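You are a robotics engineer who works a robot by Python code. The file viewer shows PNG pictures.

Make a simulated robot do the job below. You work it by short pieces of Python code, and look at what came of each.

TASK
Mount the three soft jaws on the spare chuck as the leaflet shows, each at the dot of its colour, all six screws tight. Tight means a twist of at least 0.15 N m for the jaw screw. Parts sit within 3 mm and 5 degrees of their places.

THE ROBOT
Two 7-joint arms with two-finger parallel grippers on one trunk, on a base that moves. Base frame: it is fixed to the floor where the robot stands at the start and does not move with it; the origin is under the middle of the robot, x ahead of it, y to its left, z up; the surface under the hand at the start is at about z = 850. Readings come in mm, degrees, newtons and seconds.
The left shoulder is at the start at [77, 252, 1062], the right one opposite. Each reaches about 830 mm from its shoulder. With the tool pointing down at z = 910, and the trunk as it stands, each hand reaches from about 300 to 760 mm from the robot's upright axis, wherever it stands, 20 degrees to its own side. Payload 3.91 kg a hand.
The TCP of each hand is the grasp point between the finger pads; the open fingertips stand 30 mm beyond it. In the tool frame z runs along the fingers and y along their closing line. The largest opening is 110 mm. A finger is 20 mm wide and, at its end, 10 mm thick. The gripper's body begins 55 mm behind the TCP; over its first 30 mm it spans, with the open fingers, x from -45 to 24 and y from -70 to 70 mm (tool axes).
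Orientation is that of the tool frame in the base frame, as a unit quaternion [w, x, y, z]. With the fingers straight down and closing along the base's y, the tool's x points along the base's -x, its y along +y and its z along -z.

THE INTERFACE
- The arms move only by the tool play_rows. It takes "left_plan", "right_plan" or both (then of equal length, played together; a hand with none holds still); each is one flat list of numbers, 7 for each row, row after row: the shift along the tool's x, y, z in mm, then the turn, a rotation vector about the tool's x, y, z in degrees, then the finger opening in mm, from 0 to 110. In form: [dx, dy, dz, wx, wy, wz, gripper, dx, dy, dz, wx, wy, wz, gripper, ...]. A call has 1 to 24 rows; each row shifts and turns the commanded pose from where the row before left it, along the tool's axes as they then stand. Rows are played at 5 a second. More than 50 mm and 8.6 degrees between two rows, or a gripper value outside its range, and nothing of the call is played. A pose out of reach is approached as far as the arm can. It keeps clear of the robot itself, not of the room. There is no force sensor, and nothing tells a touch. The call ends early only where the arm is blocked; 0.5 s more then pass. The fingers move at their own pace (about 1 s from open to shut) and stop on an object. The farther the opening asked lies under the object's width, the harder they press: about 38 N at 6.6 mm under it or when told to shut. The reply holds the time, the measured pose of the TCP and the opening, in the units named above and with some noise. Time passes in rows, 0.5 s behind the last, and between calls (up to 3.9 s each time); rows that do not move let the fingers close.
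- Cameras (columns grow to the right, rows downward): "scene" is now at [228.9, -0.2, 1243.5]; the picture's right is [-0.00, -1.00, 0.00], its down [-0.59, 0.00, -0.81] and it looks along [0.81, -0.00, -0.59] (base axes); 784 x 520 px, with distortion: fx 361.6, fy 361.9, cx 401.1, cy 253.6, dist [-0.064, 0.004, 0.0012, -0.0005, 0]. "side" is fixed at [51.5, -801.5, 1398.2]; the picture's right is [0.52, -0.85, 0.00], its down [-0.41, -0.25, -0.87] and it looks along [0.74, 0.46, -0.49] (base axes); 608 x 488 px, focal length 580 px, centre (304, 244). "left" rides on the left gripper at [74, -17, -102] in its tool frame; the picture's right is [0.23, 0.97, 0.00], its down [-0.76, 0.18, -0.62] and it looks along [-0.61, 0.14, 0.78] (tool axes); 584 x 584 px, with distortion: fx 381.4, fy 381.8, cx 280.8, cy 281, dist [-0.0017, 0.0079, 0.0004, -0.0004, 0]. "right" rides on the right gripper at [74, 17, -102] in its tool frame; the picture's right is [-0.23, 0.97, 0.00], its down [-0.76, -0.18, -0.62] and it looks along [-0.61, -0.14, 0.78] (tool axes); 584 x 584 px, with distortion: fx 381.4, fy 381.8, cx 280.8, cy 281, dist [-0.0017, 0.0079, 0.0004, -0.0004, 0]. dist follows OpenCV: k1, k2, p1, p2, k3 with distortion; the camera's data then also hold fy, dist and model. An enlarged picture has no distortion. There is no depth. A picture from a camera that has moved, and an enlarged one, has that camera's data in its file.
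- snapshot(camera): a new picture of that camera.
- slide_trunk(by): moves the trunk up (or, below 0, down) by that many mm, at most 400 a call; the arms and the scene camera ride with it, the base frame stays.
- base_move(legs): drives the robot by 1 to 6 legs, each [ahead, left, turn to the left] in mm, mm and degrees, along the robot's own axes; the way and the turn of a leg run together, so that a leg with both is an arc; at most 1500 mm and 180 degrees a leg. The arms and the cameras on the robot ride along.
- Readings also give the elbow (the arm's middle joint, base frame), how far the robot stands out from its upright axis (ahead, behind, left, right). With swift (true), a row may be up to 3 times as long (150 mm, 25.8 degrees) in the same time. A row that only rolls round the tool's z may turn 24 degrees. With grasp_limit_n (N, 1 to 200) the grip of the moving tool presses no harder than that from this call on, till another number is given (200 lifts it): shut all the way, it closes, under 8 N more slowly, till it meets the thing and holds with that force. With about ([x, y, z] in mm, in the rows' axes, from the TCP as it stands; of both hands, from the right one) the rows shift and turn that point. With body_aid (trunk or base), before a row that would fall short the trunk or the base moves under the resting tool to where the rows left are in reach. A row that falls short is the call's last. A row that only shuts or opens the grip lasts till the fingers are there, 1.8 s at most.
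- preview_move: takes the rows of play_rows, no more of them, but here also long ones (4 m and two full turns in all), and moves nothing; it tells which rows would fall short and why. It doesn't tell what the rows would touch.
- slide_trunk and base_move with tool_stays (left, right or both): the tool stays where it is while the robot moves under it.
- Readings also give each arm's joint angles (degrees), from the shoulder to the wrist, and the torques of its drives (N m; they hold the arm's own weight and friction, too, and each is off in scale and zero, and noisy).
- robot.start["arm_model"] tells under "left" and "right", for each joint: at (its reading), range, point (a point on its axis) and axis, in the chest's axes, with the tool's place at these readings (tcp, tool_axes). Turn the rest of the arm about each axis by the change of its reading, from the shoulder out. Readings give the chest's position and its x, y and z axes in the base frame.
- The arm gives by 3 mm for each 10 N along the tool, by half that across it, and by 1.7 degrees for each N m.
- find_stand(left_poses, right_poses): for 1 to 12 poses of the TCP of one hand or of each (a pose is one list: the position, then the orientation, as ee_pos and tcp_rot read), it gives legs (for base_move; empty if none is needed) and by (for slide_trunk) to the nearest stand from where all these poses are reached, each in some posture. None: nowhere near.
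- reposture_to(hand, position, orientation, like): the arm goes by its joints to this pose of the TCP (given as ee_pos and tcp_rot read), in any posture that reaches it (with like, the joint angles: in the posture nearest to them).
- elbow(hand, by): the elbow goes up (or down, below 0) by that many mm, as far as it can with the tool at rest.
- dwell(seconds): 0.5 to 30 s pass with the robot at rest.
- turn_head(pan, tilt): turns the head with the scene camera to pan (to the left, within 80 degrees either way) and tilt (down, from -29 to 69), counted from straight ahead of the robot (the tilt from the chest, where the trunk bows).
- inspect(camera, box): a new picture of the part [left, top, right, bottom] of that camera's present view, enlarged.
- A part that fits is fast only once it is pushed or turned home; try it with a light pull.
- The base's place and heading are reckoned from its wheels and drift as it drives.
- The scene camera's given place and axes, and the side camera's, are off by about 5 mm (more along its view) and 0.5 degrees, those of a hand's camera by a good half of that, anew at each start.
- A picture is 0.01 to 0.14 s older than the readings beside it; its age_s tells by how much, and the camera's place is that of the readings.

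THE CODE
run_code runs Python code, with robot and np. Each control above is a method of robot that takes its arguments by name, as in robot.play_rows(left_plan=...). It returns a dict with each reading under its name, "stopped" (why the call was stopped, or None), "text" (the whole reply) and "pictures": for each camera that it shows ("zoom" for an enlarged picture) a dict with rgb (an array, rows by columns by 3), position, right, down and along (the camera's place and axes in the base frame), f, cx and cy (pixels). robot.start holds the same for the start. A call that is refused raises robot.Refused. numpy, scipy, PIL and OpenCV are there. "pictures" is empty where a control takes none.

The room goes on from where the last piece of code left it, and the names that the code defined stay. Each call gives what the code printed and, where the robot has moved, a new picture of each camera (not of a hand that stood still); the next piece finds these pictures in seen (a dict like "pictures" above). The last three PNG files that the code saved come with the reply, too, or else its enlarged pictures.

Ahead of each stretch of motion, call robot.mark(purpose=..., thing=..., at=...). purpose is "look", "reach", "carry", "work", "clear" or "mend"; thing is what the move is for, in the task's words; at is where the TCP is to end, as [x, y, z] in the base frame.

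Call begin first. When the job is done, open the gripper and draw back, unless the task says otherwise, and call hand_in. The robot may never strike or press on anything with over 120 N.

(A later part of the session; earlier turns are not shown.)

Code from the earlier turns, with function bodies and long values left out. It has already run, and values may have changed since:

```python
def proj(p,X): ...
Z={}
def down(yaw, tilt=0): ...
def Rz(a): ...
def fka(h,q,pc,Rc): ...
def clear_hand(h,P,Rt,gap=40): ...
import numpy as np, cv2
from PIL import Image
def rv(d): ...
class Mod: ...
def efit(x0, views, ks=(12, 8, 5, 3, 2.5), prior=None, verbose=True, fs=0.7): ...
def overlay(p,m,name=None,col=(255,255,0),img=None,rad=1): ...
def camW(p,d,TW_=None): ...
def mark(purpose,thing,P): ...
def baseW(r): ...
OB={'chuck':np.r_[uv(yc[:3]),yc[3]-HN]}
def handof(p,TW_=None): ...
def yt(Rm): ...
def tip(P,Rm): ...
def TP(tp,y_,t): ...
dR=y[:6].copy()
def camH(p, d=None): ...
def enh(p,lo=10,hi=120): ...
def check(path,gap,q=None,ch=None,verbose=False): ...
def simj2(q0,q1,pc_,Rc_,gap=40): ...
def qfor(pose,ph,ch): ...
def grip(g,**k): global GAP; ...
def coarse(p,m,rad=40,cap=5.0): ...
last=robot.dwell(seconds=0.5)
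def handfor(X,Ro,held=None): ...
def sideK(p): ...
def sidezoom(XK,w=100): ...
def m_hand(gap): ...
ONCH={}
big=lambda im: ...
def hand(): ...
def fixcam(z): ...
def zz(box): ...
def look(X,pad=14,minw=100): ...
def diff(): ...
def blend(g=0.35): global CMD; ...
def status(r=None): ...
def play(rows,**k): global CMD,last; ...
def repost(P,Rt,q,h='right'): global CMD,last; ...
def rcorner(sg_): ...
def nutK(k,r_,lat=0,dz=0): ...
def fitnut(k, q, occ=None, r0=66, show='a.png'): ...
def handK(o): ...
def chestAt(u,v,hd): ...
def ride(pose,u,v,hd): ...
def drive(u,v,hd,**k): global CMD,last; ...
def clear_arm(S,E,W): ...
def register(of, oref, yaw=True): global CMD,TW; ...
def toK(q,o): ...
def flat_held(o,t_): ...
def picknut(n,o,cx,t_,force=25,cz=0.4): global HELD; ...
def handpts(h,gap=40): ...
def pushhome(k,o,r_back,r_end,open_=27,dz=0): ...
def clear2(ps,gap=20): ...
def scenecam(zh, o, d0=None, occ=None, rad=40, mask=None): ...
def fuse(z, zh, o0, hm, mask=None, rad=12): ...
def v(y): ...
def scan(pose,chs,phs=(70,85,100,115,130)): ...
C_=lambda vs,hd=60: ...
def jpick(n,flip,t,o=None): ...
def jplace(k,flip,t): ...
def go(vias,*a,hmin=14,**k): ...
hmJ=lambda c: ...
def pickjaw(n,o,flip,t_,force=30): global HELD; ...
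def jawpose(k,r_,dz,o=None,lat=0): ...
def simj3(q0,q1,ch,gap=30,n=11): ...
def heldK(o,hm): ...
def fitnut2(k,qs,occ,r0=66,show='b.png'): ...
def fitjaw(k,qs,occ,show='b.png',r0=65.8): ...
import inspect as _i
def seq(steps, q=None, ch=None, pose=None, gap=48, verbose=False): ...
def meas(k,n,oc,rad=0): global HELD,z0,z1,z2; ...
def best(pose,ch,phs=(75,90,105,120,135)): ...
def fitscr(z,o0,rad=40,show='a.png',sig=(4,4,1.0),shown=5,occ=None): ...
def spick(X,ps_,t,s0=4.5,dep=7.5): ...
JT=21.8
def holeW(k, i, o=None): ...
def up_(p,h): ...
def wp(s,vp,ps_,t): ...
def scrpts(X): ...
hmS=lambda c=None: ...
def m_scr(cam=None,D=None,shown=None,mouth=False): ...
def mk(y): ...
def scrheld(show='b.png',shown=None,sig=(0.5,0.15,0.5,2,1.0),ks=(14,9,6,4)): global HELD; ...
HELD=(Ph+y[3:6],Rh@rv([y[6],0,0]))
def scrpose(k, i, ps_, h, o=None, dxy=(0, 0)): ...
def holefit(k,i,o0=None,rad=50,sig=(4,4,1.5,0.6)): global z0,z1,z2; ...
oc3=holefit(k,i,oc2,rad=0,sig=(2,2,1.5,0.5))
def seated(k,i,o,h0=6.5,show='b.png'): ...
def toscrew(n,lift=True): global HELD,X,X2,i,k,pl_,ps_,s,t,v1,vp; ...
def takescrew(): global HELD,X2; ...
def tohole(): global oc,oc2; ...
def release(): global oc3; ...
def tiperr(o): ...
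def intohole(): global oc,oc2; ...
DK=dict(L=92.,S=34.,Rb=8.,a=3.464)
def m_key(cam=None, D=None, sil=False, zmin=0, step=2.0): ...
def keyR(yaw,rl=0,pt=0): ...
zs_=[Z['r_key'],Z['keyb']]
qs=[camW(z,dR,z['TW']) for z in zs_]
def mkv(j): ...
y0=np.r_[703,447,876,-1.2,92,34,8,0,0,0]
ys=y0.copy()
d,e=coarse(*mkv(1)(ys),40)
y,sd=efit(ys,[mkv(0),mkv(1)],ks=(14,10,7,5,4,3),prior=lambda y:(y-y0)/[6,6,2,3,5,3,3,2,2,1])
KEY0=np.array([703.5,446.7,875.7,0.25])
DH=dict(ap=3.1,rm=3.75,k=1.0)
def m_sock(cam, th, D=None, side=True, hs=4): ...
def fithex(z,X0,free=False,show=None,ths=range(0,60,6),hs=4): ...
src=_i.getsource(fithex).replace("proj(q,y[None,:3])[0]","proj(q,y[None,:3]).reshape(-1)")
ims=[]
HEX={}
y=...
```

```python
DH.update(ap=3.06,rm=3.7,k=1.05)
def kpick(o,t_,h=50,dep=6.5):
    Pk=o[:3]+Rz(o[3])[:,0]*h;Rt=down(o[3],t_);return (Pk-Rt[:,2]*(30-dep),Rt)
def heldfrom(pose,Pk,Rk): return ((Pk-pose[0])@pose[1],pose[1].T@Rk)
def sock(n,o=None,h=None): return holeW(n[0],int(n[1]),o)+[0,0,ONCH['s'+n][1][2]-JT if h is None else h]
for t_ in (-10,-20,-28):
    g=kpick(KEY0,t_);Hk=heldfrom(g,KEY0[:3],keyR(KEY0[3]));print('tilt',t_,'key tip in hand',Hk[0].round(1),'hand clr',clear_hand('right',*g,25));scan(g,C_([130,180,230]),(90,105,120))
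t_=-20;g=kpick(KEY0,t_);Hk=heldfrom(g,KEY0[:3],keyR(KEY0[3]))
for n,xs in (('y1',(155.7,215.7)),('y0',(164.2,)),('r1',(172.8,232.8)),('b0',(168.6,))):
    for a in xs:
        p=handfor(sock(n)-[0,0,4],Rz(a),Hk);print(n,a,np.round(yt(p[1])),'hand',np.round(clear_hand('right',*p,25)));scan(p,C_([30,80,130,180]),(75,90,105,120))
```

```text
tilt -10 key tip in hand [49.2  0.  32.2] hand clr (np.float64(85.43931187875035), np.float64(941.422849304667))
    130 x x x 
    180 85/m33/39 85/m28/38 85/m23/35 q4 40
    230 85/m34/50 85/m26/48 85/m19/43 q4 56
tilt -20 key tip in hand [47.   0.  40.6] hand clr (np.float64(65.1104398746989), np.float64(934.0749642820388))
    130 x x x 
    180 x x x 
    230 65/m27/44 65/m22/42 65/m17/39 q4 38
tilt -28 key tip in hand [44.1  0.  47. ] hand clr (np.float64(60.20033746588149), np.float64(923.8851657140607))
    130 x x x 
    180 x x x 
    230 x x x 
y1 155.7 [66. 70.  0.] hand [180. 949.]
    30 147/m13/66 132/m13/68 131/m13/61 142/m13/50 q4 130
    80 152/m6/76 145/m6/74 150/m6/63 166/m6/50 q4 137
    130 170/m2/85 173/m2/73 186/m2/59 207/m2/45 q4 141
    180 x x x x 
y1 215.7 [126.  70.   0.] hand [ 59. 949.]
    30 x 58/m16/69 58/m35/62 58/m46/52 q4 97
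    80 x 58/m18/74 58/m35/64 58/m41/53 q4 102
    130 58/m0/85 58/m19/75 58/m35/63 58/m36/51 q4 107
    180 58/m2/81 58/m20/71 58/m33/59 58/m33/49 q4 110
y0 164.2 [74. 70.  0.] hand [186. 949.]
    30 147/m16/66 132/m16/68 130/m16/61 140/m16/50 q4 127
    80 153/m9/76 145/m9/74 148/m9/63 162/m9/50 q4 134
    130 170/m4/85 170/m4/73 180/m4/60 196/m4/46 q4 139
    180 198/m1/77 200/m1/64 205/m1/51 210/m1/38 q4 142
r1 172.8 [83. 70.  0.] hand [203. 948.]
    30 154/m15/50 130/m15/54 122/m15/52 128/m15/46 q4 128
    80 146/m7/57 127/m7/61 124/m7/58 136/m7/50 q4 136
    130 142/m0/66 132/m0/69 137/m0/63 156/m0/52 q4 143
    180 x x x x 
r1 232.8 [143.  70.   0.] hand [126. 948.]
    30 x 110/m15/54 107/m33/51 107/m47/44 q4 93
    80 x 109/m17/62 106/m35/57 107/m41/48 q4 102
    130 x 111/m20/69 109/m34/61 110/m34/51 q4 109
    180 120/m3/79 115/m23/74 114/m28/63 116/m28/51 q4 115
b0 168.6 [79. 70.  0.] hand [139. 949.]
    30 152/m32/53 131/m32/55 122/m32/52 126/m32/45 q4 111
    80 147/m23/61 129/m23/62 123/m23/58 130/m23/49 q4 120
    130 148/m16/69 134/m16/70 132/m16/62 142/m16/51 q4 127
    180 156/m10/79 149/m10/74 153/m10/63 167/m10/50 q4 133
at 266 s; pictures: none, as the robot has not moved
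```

```python
for n in ('y1','y0','r1','r0','b1','b0'):
    X=sock(n);P=X+[0,0,-9+108];cl=[clear2((P,down(a,0)),6)[0] for a in range(0,360,15)];print(n,X.round(1),'min hand clearance',min(cl),'at psi',15*int(np.argmin(cl)),clear2((P,down(15*int(np.argmin(cl)),0)),6))
    for v0 in (60,110,160):
        ch=chestAt(97,v0,60);row=[]
        for ph in (70,85,100,115):
            q=qfor((P+[0,0,10],down(110,0)),ph,ch)
            if q is None: row.append('x');continue
            S,E,W,*_=fka('right',q,*ch);row.append('%d:%s c%d'%(ph,np.round(q[[1,3,5,6]]).astype(int).tolist(),clear_arm(S,E,W)))
        print('   ',v0,'  '.join(row))
print(S,E,W)
```

```text
y1 [577.  314.6 955.7] min hand clearance 108.3 at psi 270 (np.float64(108.3), [98.0, 39.0, -92.0], 168)
    60 70:[50, 103, -75, -2] c198  85:[53, 103, -87, -1] c184  100:[53, 103, -99, -1] c153  115:[47, 103, -111, -3] c137
    110 70:[57, 113, -74, -1] c198  85:[62, 113, -86, 1] c181  100:[61, 113, -99, 1] c146  115:[54, 113, -112, -1] c128
    160 70:[63, 121, -73, -1] c198  85:[70, 121, -86, 0] c183  100:[69, 121, -100, 0] c146  115:[60, 121, -113, -1] c126
y0 [565.8 333.5 955.4] min hand clearance 92.7 at psi 270 (np.float64(92.7), [98.0, 39.0, -92.0], 154)
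    60 70:[46, 101, -75, -1] c186  85:[50, 101, -87, 1] c186  100:[49, 101, -99, 0] c157  115:[44, 101, -110, -2] c142
    110 70:[53, 111, -74, 1] c186  85:[58, 111, -86, 2] c182  100:[57, 111, -99, 2] c148  115:[51, 111, -112, 0] c131
    160 70:[60, 120, -73, 1] c186  85:[66, 120, -86, 3] c181  100:[65, 120, -100, 3] c144  115:[58, 120, -113, 1] c126
r1 [460.4 379.8 954.7] min hand clearance 113.2 at psi 240 (np.float64(113.2), [98.0, 39.0, -92.0], 172)
    60 70:[33, 101, -75, 14] c205  85:[36, 101, -87, 16] c205  100:[35, 101, -99, 15] c184  115:[31, 101, -110, 13] c171
    110 70:[40, 113, -73, 18] c205  85:[43, 113, -86, 20] c198  100:[42, 113, -99, 19] c166  115:[37, 113, -112, 18] c152
    160 70:[46, 123, -72, 21] c205  85:[50, 123, -86, 23] c189  100:[49, 123, -100, 23] c153  115:[44, 123, -113, 21] c138
r0 [482.4 380.1 954.8] min hand clearance 99.1 at psi 240 (np.float64(99.1), [98.0, 39.0, -92.0], 157)
    60 70:[35, 100, -75, 10] c191  85:[37, 100, -87, 12] c191  100:[37, 100, -99, 12] c180  115:[33, 100, -110, 10] c167
    110 70:[41, 111, -74, 14] c191  85:[45, 111, -86, 16] c191  100:[44, 111, -99, 16] c163  115:[39, 111, -112, 14] c148
    160 70:[48, 121, -73, 17] c191  85:[52, 121, -86, 18] c186  100:[51, 121, -100, 18] c151  115:[46, 121, -113, 17] c135
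b1 [575.4 447.8 955.3] min hand clearance 20.0 at psi 165 (np.float64(20.0), [23.0, -58.0, -55.0], 56)
    60 70:[28, 70, -79, -12] c113  85:[30, 70, -88, -10] c113  100:[30, 70, -97, -11] c113  115:[27, 70, -105, -13] c113
    110 70:[37, 84, -77, -7] c113  85:[39, 84, -87, -5] c113  100:[39, 84, -98, -5] c113  115:[35, 84, -108, -8] c113
    160 70:[45, 96, -75, -4] c113  85:[48, 96, -87, -2] c113  100:[47, 96, -98, -2] c113  115:[43, 96, -110, -4] c113
b0 [564.5 428.6 955.1] min hand clearance 33.0 at psi 255 (np.float64(33.0), [98.0, 39.0, -92.0], 75)
    60 70:[31, 78, -78, -8] c125  85:[34, 78, -87, -6] c125  100:[33, 78, -97, -6] c125  115:[30, 78, -107, -9] c125
    110 70:[39, 91, -76, -4] c125  85:[42, 91, -87, -2] c125  100:[42, 91, -98, -2] c125  115:[38, 91, -109, -4] c125
    160 70:[47, 102, -75, -1] c125  85:[51, 102, -87, 1] c125  100:[50, 102, -99, 1] c125  115:[45, 102, -111, -1] c125
[ 323.94   49.08 1245.48] [ 630.6   144.5  1153.21] [ 564.54  428.62 1254.11]
at 266 s; pictures: none, as the robot has not moved
```

```python
register(oc3,OB['chuck'],yaw=False)
t_=-18;g=kpick(KEY0,t_);Hk=heldfrom(g,KEY0[:3],keyR(KEY0[3]));pst=handfor(sock('y1')-[0,0,4],Rz(215.7),Hk);print(baseW(last),tip(*pst),yt(pst[1]))
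A_=[up_(hand(),22),TP((600,360,1000),90,18),TP((720,410,960),25,-8),up_(g,28)]
seq([A_,[g]],gap=22,verbose=True)
qg=check.q
for v1_,mid in ((140,TP((700,420,1010),55,20)),(140,TP((680,400,1020),60,30))):
    print(v1_);m2=(mid[0]+[0,v1_-baseW(last)[0][1],0],mid[1])
    seq([[up_(g,25),mid],(97,v1_,60),[up_(pst,50),up_(pst,10)],[pst]],q=qg,pose=g,gap=22,verbose=True)
```

```text
19  73 -12 131  89 -74 -24] phi 103 [  13.  145.  118. 1054.  135.   -0.]
[532. 369. 997.] [ 17  76 -10 131  87 -73 -16] phi 100 [  13.  151.  126. 1058.  136.   -0.]
[551. 366. 999.] [ 15  79  -9 131  85 -72  -9] phi 98 [  13.  157.  135. 1061.  139.   -0.]
[570. 363. 999.] [ 14  80  -8 131  82 -72  -2] phi 96 [  13.  160.  136. 1064.  142.   -0.]
[ 588.  361. 1000.] [ 16  80  -9 130  79 -75   6] phi 97 [  14.  159.  136. 1067.  146.   -0.]
[ 603.  360. 1000.] [ 20  78 -11 129  77 -80  13] phi 100 [  15.  154.  135. 1068.  150.   -0.]
[618. 362. 999.] [ 26  74 -14 125  76 -86  18] phi 104 [  19.  145.  127. 1067.  152.   -0.]
[633. 365. 997.] [ 31  71 -17 121  75 -91  23] phi 107 [  23.  137.  119. 1066.  154.   -0.]
[647. 370. 994.] [ 35  67 -19 116  74 -96  27] phi 111 [  19.  131.  112. 1063.  157.   -0.]
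[662. 376. 989.] [  40   64  -21  111   72 -101   32] phi 114 [  14.  125.   97. 1059.  160.   -0.]
[677. 383. 984.] [  44   61  -23  105   71 -104   36] phi 116 [  11.  122.   89. 1055.  164.   -0.]
[690. 390. 978.] [  47   57  -25   98   69 -107   40] phi 119 [   8.  119.   83. 1050.  168.   -0.]
[703. 398. 971.] [  51   54  -27   91   67 -109   43] phi 121 [   6.  113.   86. 1043.  174.   -0.]
[715. 406. 964.] [  54   51  -28   84   65 -111   47] phi 123 [   4.  111.   84. 1036.  180.   -0.]
[726. 415. 954.] [  56   48  -29   76   64 -111   50] phi 125 [   4.   91.   90. 1026.  188.   -0.]
[736. 425. 938.] [  59   45  -29   67   63 -110   52] phi 128 [   5.   69.   69. 1008.  190.   -0.]
[744. 436. 919.] [  61   42  -29   58   62 -107   53] phi 130 [  8.  55.  55. 988. 184.  -0.]
[749. 443. 905.] [  63   40  -29   51   61 -105   54] phi 131 [ 10.  50.  50. 973. 179.  -0.]
[751. 447. 898.] [  64   38  -30   46   60 -104   54] phi 132 [ 11.  50.  50. 964. 176.  -0.]
plan: rows 23 margin 3 arm 49 hand 49 lowest 964 tip 131 err -0.0 q end [64, 38, -30, 46, 60, -104, 54] phi 132
[751. 447. 882.] [  64   38  -30   44   60 -102   53] phi 132 [ 13.  59.  59. 949. 173.  -0.]
[751. 447. 870.] [  63   37  -30   42   60 -101   51] phi 132 [ 14.  68.  68. 936. 171.  -0.]
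plan: rows 2 margin 12 arm 59 hand 59 lowest 936 tip 171 err -0.0 q end [63, 37, -30, 42, 60, -101, 51] phi 132
140
[751. 447. 885.] [  64   38  -30   44   60 -103   53] phi 132 [ 12.  58.  58. 952. 173.  -0.]
[751. 447. 908.] [  63   40  -30   52   61 -105   53] phi 131 [ 10.  51.  51. 977. 178.  -0.]
[750. 446. 930.] [  61   43  -29   61   61 -106   52] phi 129 [  9.  59.  59. 999. 183.  -0.]
[746. 444. 950.] [  59   46  -29   70   61 -106   50] phi 128 [   9.   76.   75. 1020.  187.   -0.]
[742. 442. 968.] [  58   48  -29   78   61 -105   48] phi 126 [  10.   95.   84. 1038.  183.   -0.]
[736. 439. 983.] [  56   51  -28   85   62 -104   45] phi 124 [  11.  115.   76. 1053.  173.   -0.]
[728. 435. 995.] [  54   54  -27   92   62 -102   42] phi 122 [  13.  119.   74. 1064.  164.   -0.]
[ 720.  430. 1003.] [  51   57  -27   99   62 -100   40] phi 120 [  15.  120.   72. 1072.  156.   -0.]
[ 711.  426. 1008.] [ 47  60 -25 105  61 -96  37] phi 117 [  19.  121.   68. 1076.  150.   -0.]
[ 704.  422. 1010.] [ 45  62 -25 109  61 -93  36] phi 115 [  22.  123.   70. 1077.  146.   -0.]
[ 700.  420. 1010.] [ 43  64 -24 111  61 -92  35] phi 114 [  23.  125.   71. 1077.  145.   -0.]
plan: rows 11 margin 9 arm 50 hand 50 lowest 951 tip 144 err -0.0 q end [43, 64, -24, 111, 61, -92, 35] phi 114
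drive (97, 140, 60) [121.  72. 149.] [ 697.  331. 1010.]
[ 689.  330. 1014.] [ 41  66 -22 114  63 -89  34] phi 112 [  26.  132.  153. 1079.  206.   -0.]
[ 672.  329. 1022.] [ 36  70 -18 118  66 -83  32] phi 109 [  26.  139.  156. 1082.  199.   -0.]
[ 654.  327. 1029.] [ 27  75 -12 123  71 -73  29] phi 104 [  21.  151.  160. 1085.  193.   -0.]
[ 637.  325. 1036.] [ 13  83  -3 125  76 -59  25] phi 95 [  19.  166.  164. 1080.  190.   -0.]
[ 622.  324. 1040.] [ -4  78  15 127  78 -57  15] phi 100 [  17.  164.  165. 1071.  188.   -0.]
[ 609.  323. 1044.] [ -7  71  21 128  82 -57   4] phi 106 [  16.  159.  163. 1061.  187.   -0.]
[ 598.  322. 1046.] [ -9  66  24 127  87 -56  -7] phi 109 [  17.  151.  160. 1050.  187.   -0.]
[ 589.  321. 1048.] [-10  62  25 126  94 -56 -20] phi 112 [  18.  141.  153. 1038.  187.   -0.]
[ 582.  320. 1049.] [ -8  59  24 123 101 -57 -32] phi 115 [  21.  129.  136. 1026.  188.   -0.]
[ 577.  320. 1050.] [ -6  56  23 120 107 -60 -44] phi 118 [  24.  114.  117. 1014.  189.   -0.]
[ 574.  320. 1050.] [ -3  53  21 115 113 -64 -55] phi 121 [  29.   96.   96. 1003.  189.   -0.]
[ 573.  320. 1046.] [  0  51  19 111 117 -69 -63] phi 124 [ 33.  76.  76. 991. 189.  -0.]
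[ 573.  320. 1022.] [  0  49  17 109 116 -69 -67] phi 124 [ 35.  65.  65. 967. 186.  -0.]
[ 573.  320. 1010.] [  0  48  16 108 116 -69 -68] phi 124 [ 36.  59.  59. 954. 186.  -0.]
plan: rows 14 margin 16 arm 58 hand 58 lowest 954 tip 185 err -0.0 q end [0, 48, 16, 108, 116, -69, -68] phi 124
[ 573.  320. 1000.] [  0  48  16 107 116 -69 -70] phi 124 [ 37.  54.  54. 944. 185.  -0.]
plan: rows 1 margin 36 arm 54 hand 54 lowest 944 tip 185 err -0.0 q end [0, 48, 16, 107, 116, -69, -70] phi 124
140
[751. 447. 885.] [  64   38  -30   45   60 -103   53] phi 132 [ 12.  58.  58. 952. 173.  -0.]
[751. 447. 908.] [  62   40  -29   53   61 -104   54] phi 131 [ 11.  52.  52. 977. 178.  -0.]
[749. 446. 930.] [  60   44  -29   63   61 -105   53] phi 129 [ 10.  62.  62. 999. 183.  -0.]
[746. 443. 950.] [  57   47  -28   73   62 -104   51] phi 127 [  11.   80.   77. 1019.  187.   -0.]
[741. 440. 968.] [  55   50  -27   81   62 -103   49] phi 125 [  12.  101.   86. 1037.  183.   -0.]
[734. 436. 984.] [  53   53  -26   89   62 -101   47] phi 123 [  14.  119.   79. 1051.  173.   -0.]
[726. 430. 997.] [ 49  56 -25  97  62 -99  45] phi 121 [  16.  119.   80. 1063.  163.   -0.]
[ 716.  424. 1007.] [ 45  60 -23 104  62 -95  43] phi 118 [  20.  121.   78. 1071.  155.   -0.]
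[ 705.  416. 1014.] [ 40  64 -21 111  62 -90  41] phi 114 [  25.  126.   78. 1077.  149.   -0.]
[ 693.  409. 1018.] [ 34  69 -18 117  62 -84  39] phi 109 [  27.  134.   88. 1080.  145.   -0.]
[ 685.  403. 1020.] [ 29  73 -16 121  61 -78  38] phi 105 [  23.  142.   98. 1080.  143.   -0.]
[ 680.  400. 1020.] [ 25  75 -14 123  61 -75  38] phi 102 [  21.  147.  104. 1077.  143.   -0.]
plan: rows 12 margin 10 arm 51 hand 51 lowest 951 tip 142 err -0.0 q end [25, 75, -14, 123, 61, -75, 38] phi 102
drive (97, 140, 60) [143. 102. 146.] [ 677.  311. 1020.]
[ 669.  312. 1023.] [ 22  79 -11 126  63 -70  38] phi 99 [  18.  161.  147. 1076.  202.   -0.]
[ 654.  313. 1029.] [  8  92  -5 128  67 -53  40] phi 84 [  16.  178.  152. 1074.  207.   -0.]
[ 637.  314. 1036.] [ 12 104 -17 130  69 -34  40] phi 70 [  14.  188.  157. 1069.  200.   -0.]
[ 622.  316. 1040.] [ 15 107 -24 131  72 -22  33] phi 65 [  13.  188.  162. 1062.  196.   -0.]
[ 609.  317. 1044.] [ 13 112 -26 131  83 -10  18] phi 58 [  13.  183.  161. 1054.  193.   -0.]
[ 598.  318. 1046.] [ 27 105 -38 129 110 -13 -17] phi 66 [  15.  170.  159. 1044.  191.   -0.]
[ 589.  318. 1048.] [ 45 101 -55 127 130 -17 -45] phi 71 [  17.  155.  155. 1034.  190.   -0.]
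[ 582.  319. 1049.] [ 56  99 -66 124 147 -22 -68] phi 72 [  17.  137.  137. 1023.  189.   -0.]
[ 577.  319. 1050.] [ 61  97 -73 120 160 -28 -86] phi 73 [   4.  117.  117. 1012.  189.   -0.]
[ 574.  320. 1050.] [ 74  94 -85 116 165 -36 -96] phi 74 [  -1.   96.   96. 1002.  189.   -0.]
[ 573.  320. 1046.] [ 125   93 -136  111  166  -43 -101] phi 76 [ -2.  76.  76. 990. 189.  -0.]
[ 573.  320. 1022.] [ 136   94 -150  111  166  -43 -104] phi 75 [ -3.  70.  65. 967. 186.  -9.]
[ 573.  320. 1010.] [ 135   94 -150  111  166  -43 -105] phi 75 [ -3.  68.  59. 954. 186. -17.]
plan: rows 13 margin -3 arm 67 hand 58 lowest 954 tip 185 err -16.6 q end [135, 94, -150, 111, 166, -43, -105] phi 75
[ 573.  320. 1000.] [ 134   95 -150  111  166  -43 -106] phi 74 [ -3.  66.  54. 944. 185. -23.]
plan: rows 1 margin -3 arm 66 hand 54 lowest 944 tip 185 err -22.8 q end [134, 95, -150, 111, 166, -43, -106] phi 74
at 266 s; pictures: none, as the robot has not moved
```

```python
t_=-18;g=kpick(KEY0,t_,52)
mark('reach','hex key',g[0])
go([up_(hand(),22),TP((600,360,1000),90,22),TP((725,415,950),25,-2),up_(g,26)],gap=22,v=42)
def keypts(Pk,Rk,z0=0): return np.array([[0,0,z0],[0,0,94],[36,0,94],[-4,0,94],[0,4,z0],[0,-4,z0]])@Rk.T+Pk
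def fitkey(z,o0,rad=60,free=False,show='a.png',sig=(5,5,2,3)):
    q=camW(z,dR,z['TW']);occ=Mod().add(m_hand(z['gap']),*handof(z,z['TW']),edges=False)
    def v(y):
        D=dict(DK,L=y[4],S=y[5]);Rk=keyR(y[3]);return q,Mod().add(m_key((q['position']-y[:3])@Rk,D),y[:3],Rk).add(occ,edges=False)
    y0=np.r_[o0,DK['L'],DK['S']];ys=y0.copy()
    if rad: d,e=coarse(*v(ys),rad);ys[:3]+=d-e*d[2]/e[2]*0.7
    y,sd=efit(ys,[v],ks=(10,7,5,4,3),prior=lambda y:(y-y0)/np.r_[sig,[1.5,1.5] if free else [0.01,0.01]]);print('key',y,'shift',y-y0,'sd',sd)
    if show: Image.fromarray(big(overlay(*v(y),img=enh(q,5,150)))).save(show)
    return y
z=look(keypts(KEY0[:3],keyR(KEY0[3])),pad=22);Z['key1']=z;yk=fitkey(z,KEY0,free=True)
```

```text
plan: rows 24 margin 7 arm 49 hand 49 lowest 962 tip 131 err -0.0 q end [64, 38, -29, 45, 60, -104, 53] phi 132
t 271.5 tip [753.  446.7 895.9] ytr [  0.2 -18.1  -0. ] gap 22.0 q [64, 38, -30, 46, 61, -104, 54] phi 131 clr 49/49 read-cmd [-0.9 -0.4  0.6] [-0.   0.1 -0.1] 
n [184] rms 0.64
key [701.21 447.79 866.61   0.37  88.93  32.  ] shift [-2.29  1.09 -9.09  0.12 -1.57  0.  ] sd [0.1  0.07 0.65 0.04 0.37 0.96]
at 271 s; pictures: scene, right, side, a.png
```

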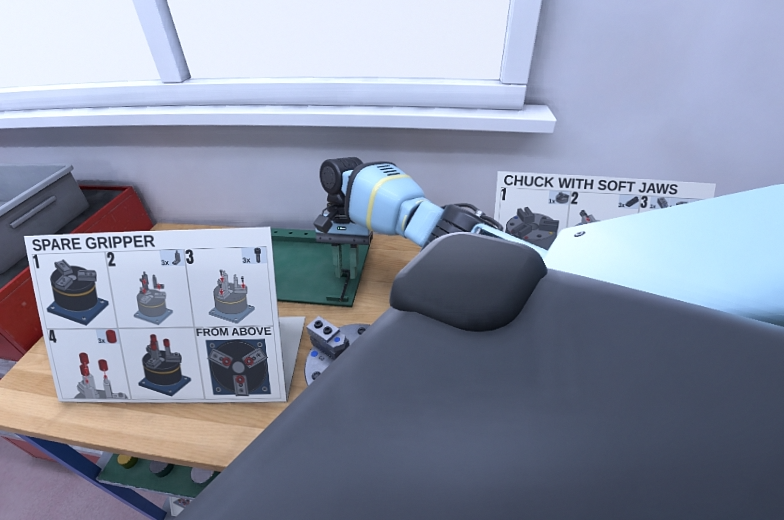

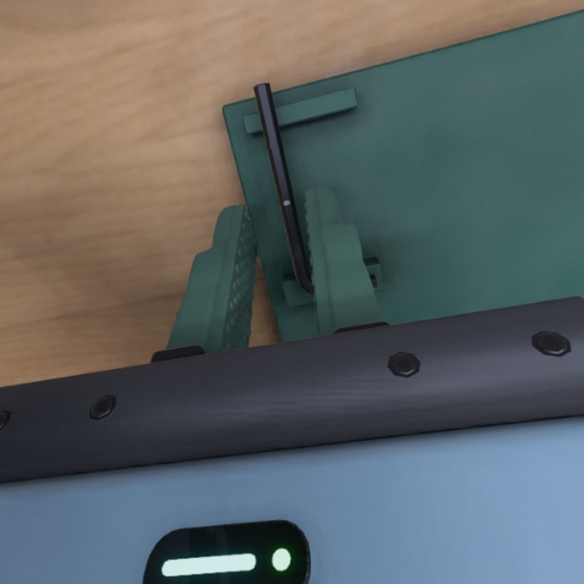

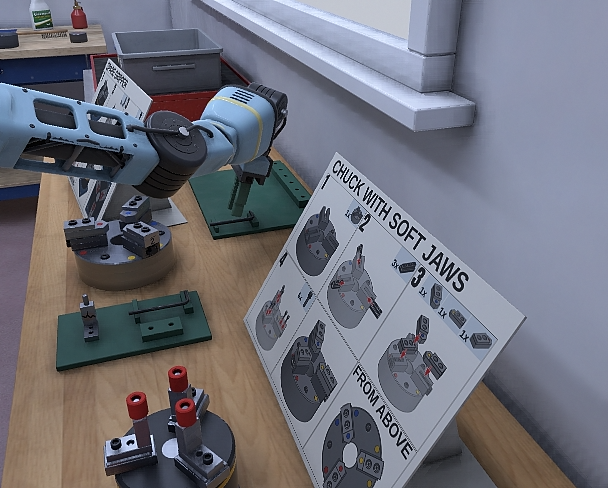

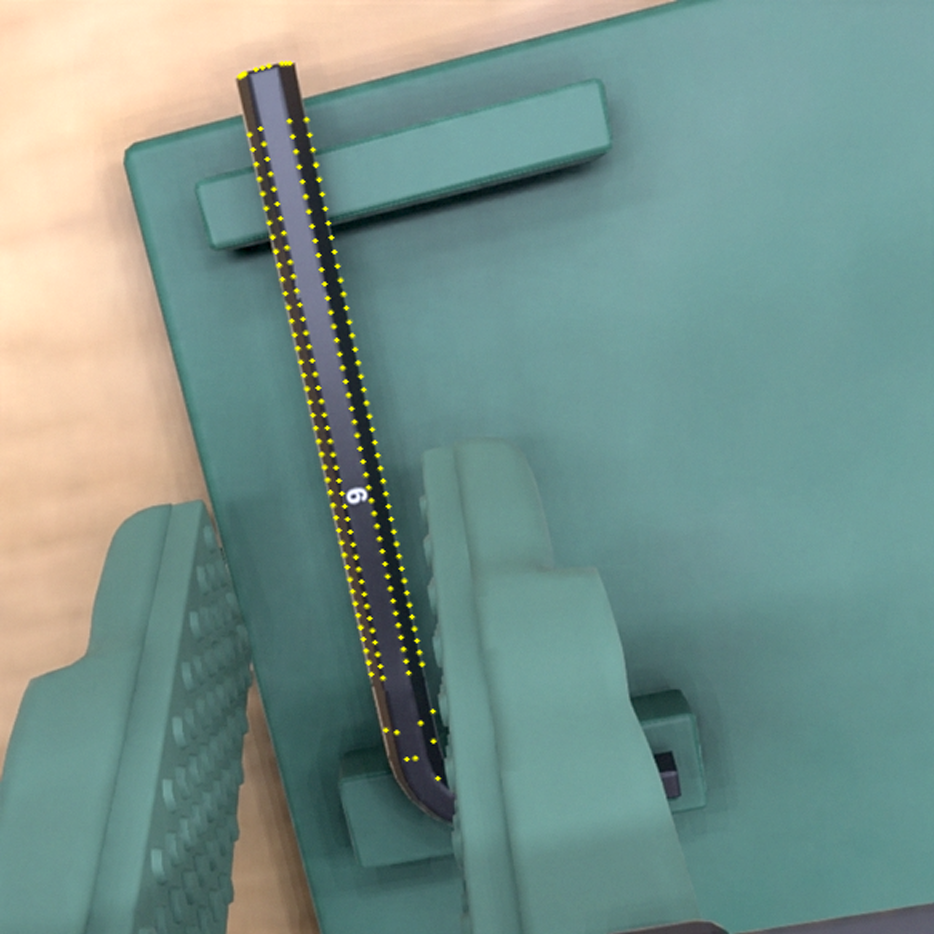

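```python
Ak=Rz(OB['chuck'][3]);toKp=lambda X:(np.array(X)-OB['chuck'][:3])@Ak
def fromK(q,o=None):
    o=OB['chuck'] if o is None else o;q=dict(q);A=Rz(o[3]);q['position']=A@q['position']+o[:3]
    for k_ in ('right','down','along'): q[k_]=A@q[k_]
    return q
zsd=sidezoom(toKp([755,455,880]),70);Z['key1s']=zsd
qs=[camW(z,dR,z['TW']) for z in (Z['key1'],Z['r_key'],Z['keyb'])]+[fromK(sideK(zsd))]
occH=Mod().add(m_hand(22),*hand(),edges=False)
def mkv(j):
    def v(y):
        D=dict(L=y[4],S=y[5],Rb=y[6],a=y[7]);Pk=y[:3]+(y[5+3*j:8+3*j] if j else 0);Rk=keyR(y[3]);m=Mod().add(m_key((qs[j]['position']-Pk)@Rk,D,sil=(j==3)),Pk,Rk)
        if j in (0,3): m.add(occH,edges=False)
        return qs[j],m
    return v
y0=np.r_[701.5,447.7,875.7,0.3,91,32,9.6,3.35,np.zeros(9)];ys=y0.copy();ys[8:11]=[0.6,-1,0];ys[11:14]=[3,-1,-0.5]
d,e=coarse(*mkv(0)(ys),30);print(d);ys[:3]+=d-e*d[2]/e[2];d,e=coarse(*mkv(3)(ys),25);print(d);ys[14:17]+=d
y,sd=efit(ys,[mkv(j) for j in range(4)],ks=(14,10,7,5,4,3),prior=lambda y:3*(y-y0)/np.r_[6,6,3,3,5,3,3,0.3,3,3,1,3,3,1,3,3,1.5]);print(y,sd)
ims=[overlay(*mkv(j)(y),img=enh(qs[j],5,150),rad=0.7) for j in range(4)];ims[3]=cv2.resize(ims[3],(584,584*ims[3].shape[0]//ims[3].shape[1]));ims[3]=np.pad(ims[3],((0,584-ims[3].shape[0]),(0,0),(0,0)))
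Image.fromarray(big(np.vstack([np.hstack(ims[:2]),np.hstack(ims[2:])]))).save('a.png')
```

```text
[0.77 1.01 0.12]
[ 1.32 -0.45  0.  ]
n [183, 132, 214, 141] rms 0.51
[702.43 448.68 875.46   0.26  91.26  32.12   9.38   3.28  -0.71  -1.94   0.05   1.27  -2.24  -0.05   0.95  -0.08   0.06] [0.03 0.02 0.16 0.02 0.06 0.05 0.07 0.01 0.08 0.04 0.14 0.25 0.11 0.13 0.08 0.41 0.18]
at 271 s; pictures: a.png
```

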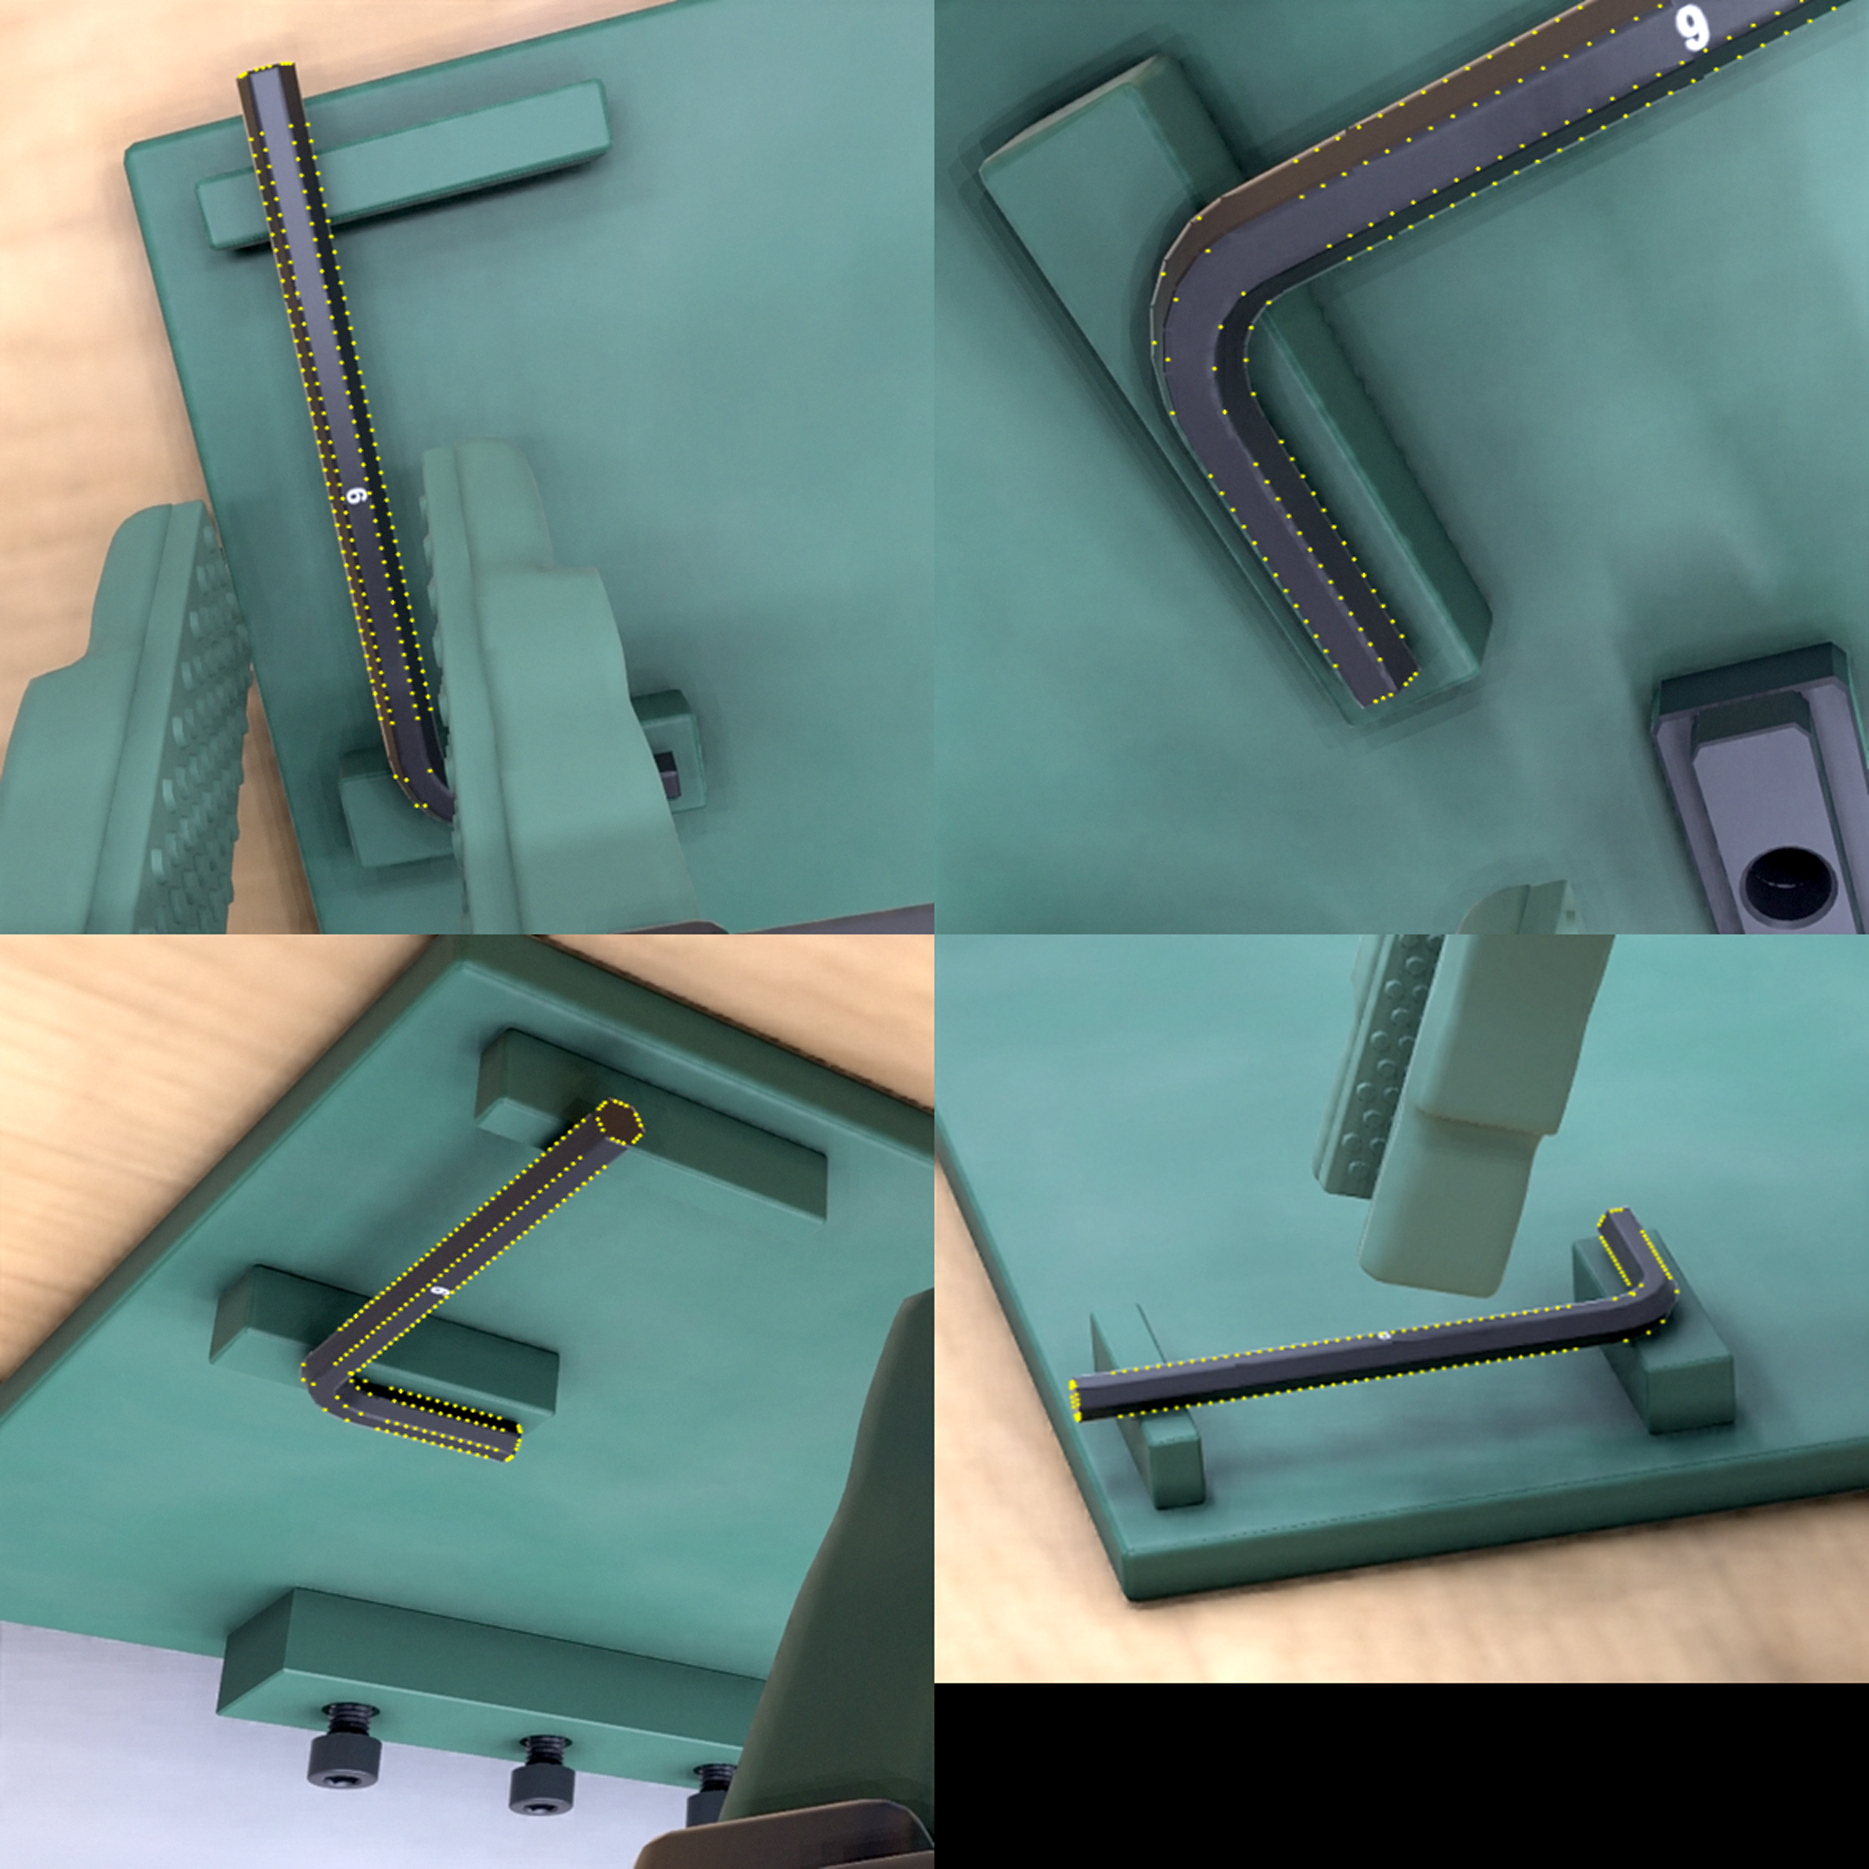

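```python
DK.update(L=91.26,S=32.1,Rb=9.4,a=3.28);KEY0=y[:4].copy();KEYHOME=KEY0.copy()
g=kpick(KEY0,t_,52);go([up_(g,12),g],v=12,vend=4,pre=False)
z=look(keypts(KEY0[:3],keyR(KEY0[3])),pad=18);yk=fitkey(z,KEY0,rad=15,sig=(1.5,1.5,0.5,0.5),show=None);Hk=heldfrom(hand(),yk[:3],keyR(yk[3]));print(Hk[0],(Hk[0]+52*Hk[1][:,2]))
assert abs((Hk[0]+52*Hk[1][:,2])[1])<1.5
grip(0,grasp_limit_n=35)
def keyheld(show='a.png',sig=(0.7,0.5,0.7,2,2,8),zmin=0,ks=(10,7,5,4,3),box=None,piv=52,extra=()):
    global HELD
    P,Rm=hand();Ph,Rh=HELD
    if box is None: z=look(np.array([[0,4,zmin],[0,-4,zmin],[4,0,zmin],[-4,0,zmin],[0,0,75]])@(Rm@Rh).T+P+Rm@Ph,pad=10)
    else: z=zz(box)
    q=camH(z);occ=m_hand(z['gap']+1.0);c0=Ph+piv*Rh[:,2]
    def ps(y): Rp=Rh@rv(y[3:6]);return c0+y[:3]-piv*Rp[:,2],Rp
    def v(y):
        Pp,Rp=ps(y);return q,Mod().add(m_key((q['position']-Pp)@Rp,zmin=zmin),Pp,Rp).add(occ,edges=False)
    y,sd=efit(np.zeros(6),[v],ks=ks,prior=lambda y:3*y/np.array(sig));HELD=ps(y);print('key shift',y,'tip in hand',HELD[0],'axis',HELD[1][:,2].round(3).tolist(),'gap',z['gap'])
    if show: Image.fromarray(big(overlay(*v(y),img=enh(q,5,150),rad=0.7))).save(show)
    return y
Ph=Hk[0].copy();Ph[1]-=(Hk[0]+52*Hk[1][:,2])[1];HELD=(Ph,Hk[1]);keyheld()
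```

```text
t 272.5 tip [752.4 448.9 869.3] ytr [  0.3 -18.    0. ] gap 22.0 q [64, 37, -31, 42, 60, -100, 52] phi 131 clr 69/67 read-cmd [-2.4 -1.1  1.6] [ 0.1 -0.3 -0.1] 
n [187] rms 0.58
key [702.41 449.12 875.06   0.2   91.26  32.1 ] shift [-0.02  0.44 -0.4  -0.06 -0.    0.  ] sd [0.04 0.03 0.16 0.03 0.01 0.01]
[49.35  0.44 39.96] [-0.1   0.39 23.89]
gap 6.0
n [127] rms 0.52
key shift [ 0.22 -0.04  0.16 -0.22 -0.09 -3.04] tip in hand [49.51  0.09 40.31] axis [-0.95, -0.003, -0.313] gap 6.0
at 273 s; pictures: scene, right, side, a.png
```

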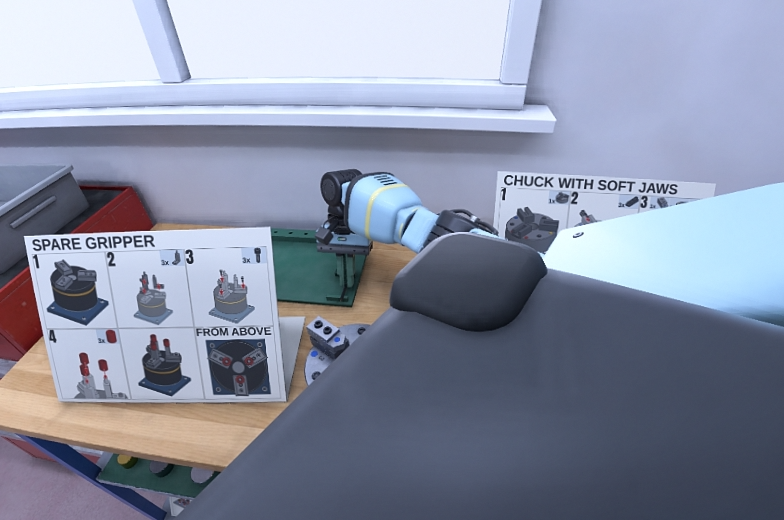

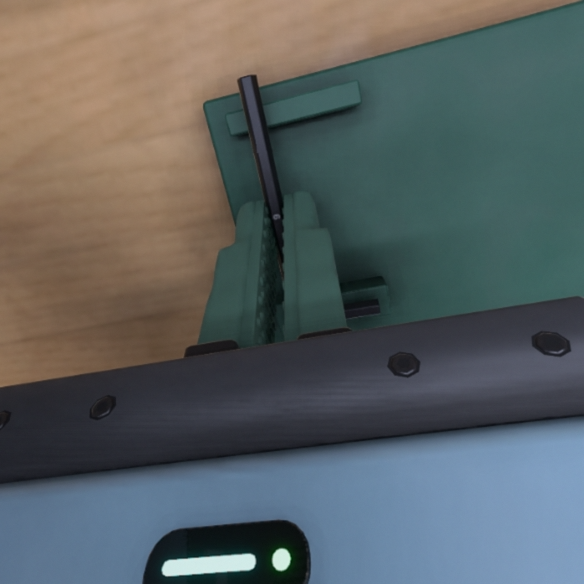

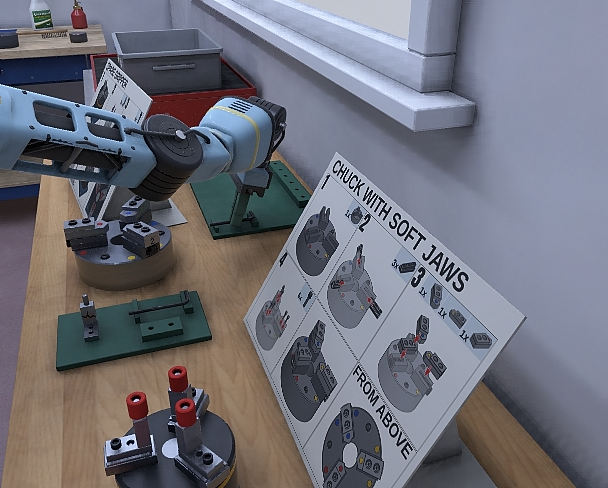

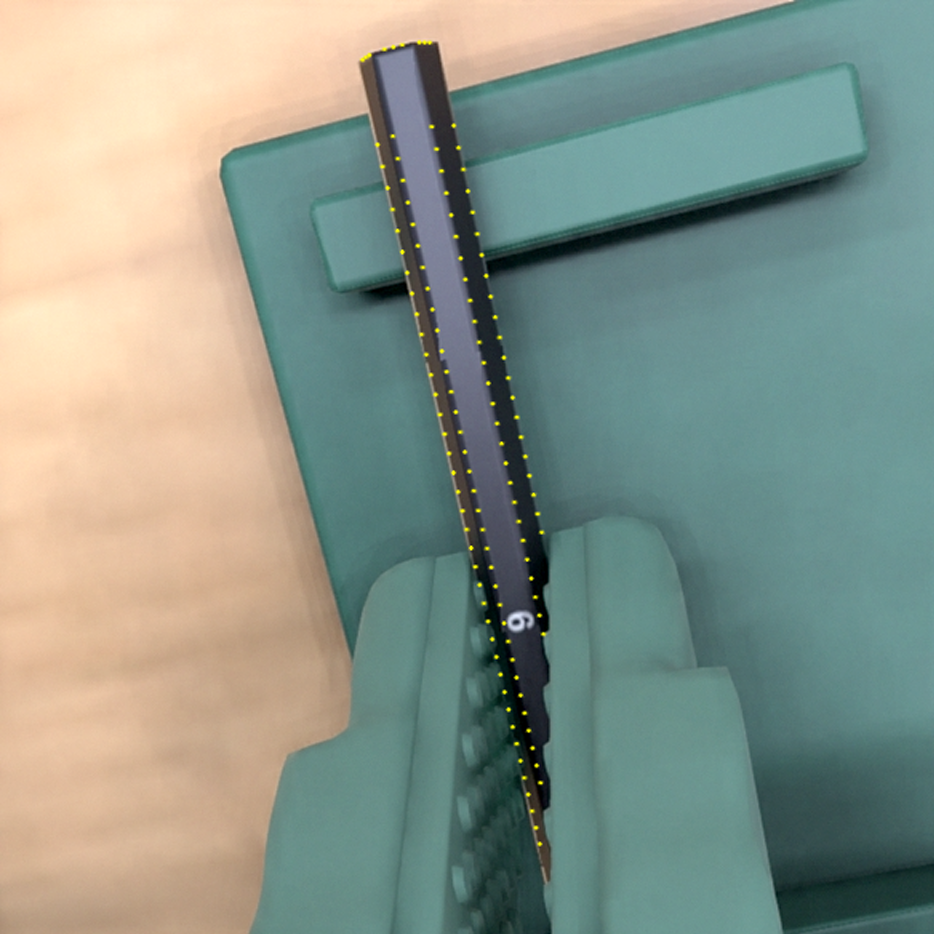

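```python
HELD=(HELD[0],HELD[1]@rv([0,0,3.0]))
pst=handfor(sock('y1')-[0,0,4],Rz(215.7),HELD)
mark('carry','hex key',pst[0])
mid=TP((705,420,1000),50,15)
go([up_(hand(),25),mid],v=36)
keyheld(box=[160,60,440,340]);print(np.round(HELD[1],3))
ch=chestAt(97,130,60);q0=np.array(last['right_joint angles']);tg=up_(handfor(sock('y1'),Rz(215.7),HELD),28)
for ph in (108,116,124):
    q1=qfor(tg,ph,ch);print(ph,q1.round(),simj2(q0,q1,*ch,gap=10))
q1=qfor(tg,116,ch)
for a in np.linspace(0,1,11):
    S,E,W,Pp,Rp,*_=fka('right',q0+(q1-q0)*a,*ch);print((Pp+Rp@HELD[0]).round(),np.round(yt(Rp)),round(clear_arm(S,E,W)),np.round(clear_hand('right',Pp,Rp,10)),E.round())
```

```text
plan: rows 10 margin 9 arm 50 hand 50 lowest 951 tip 151 err -0.0 q end [47, 61, -27, 106, 61, -97, 37] phi 116
t 275.7 tip [ 704.4  419.3 1000.9] ytr [50. 15. -0.] gap 6.0 q [48, 61, -28, 107, 62, -96, 38] phi 115 clr 122/68 read-cmd [-1.2 -1.3  1.6] [ 0.  -0.1 -0. ] 
n [152] rms 0.55
key shift [-0.02  0.01 -0.08 -0.17 -0.   -1.14] tip in hand [49.44  0.11 40.37] axis [-0.949, -0.002, -0.315] gap 6.0
[[-0.01  0.32 -0.95]
 [ 1.    0.02 -0.  ]
 [ 0.02 -0.95 -0.32]]
108 [ -2.  63.   9. 109. 129. -58. -73.] [ 69.  69. 979. 182. 965.]
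116 [  1.  57.  12. 109. 123. -63. -69.] [ 69.  69. 979. 175. 968.]
124 [  3.  51.  15. 109. 117. -69. -65.] [ 69.  69. 979. 168. 972.]
[670. 286. 968.] [49. 14. -0.] 126 [ 141. 1061.] [ 633.  -17. 1123.]
[651. 285. 957.] [60. 13.  5.] 119 [ 143. 1044.] [ 628.  -25. 1113.]
[632. 285. 949.] [71. 15. 11.] 113 [ 147. 1030.] [ 622.  -34. 1105.]
[616. 287. 943.] [82. 19. 16.] 107 [ 148. 1020.] [ 616.  -43. 1096.]
[601. 289. 941.] [92. 26. 19.] 101 [ 141. 1013.] [ 610.  -53. 1089.]
[589. 293. 941.] [102.  35.  21.] 95 [ 127. 1009.] [ 604.  -64. 1083.]
[579. 297. 944.] [111.  44.  20.] 89 [ 113. 1005.] [ 597.  -76. 1078.]
[572. 302. 950.] [119.  52.  17.] 84 [100. 994.] [ 590.  -87. 1074.]
[570. 307. 959.] [124.  59.  12.] 81 [ 88. 985.] [ 583. -100. 1071.]
[571. 311. 970.] [126.  66.   6.] 77 [ 77. 981.] [ 575. -112. 1069.]
[577. 315. 984.] [127.  72.  -0.] 69 [ 69. 979.] [ 568. -125. 1068.]
at 276 s; pictures: scene, right, side, a.png
```

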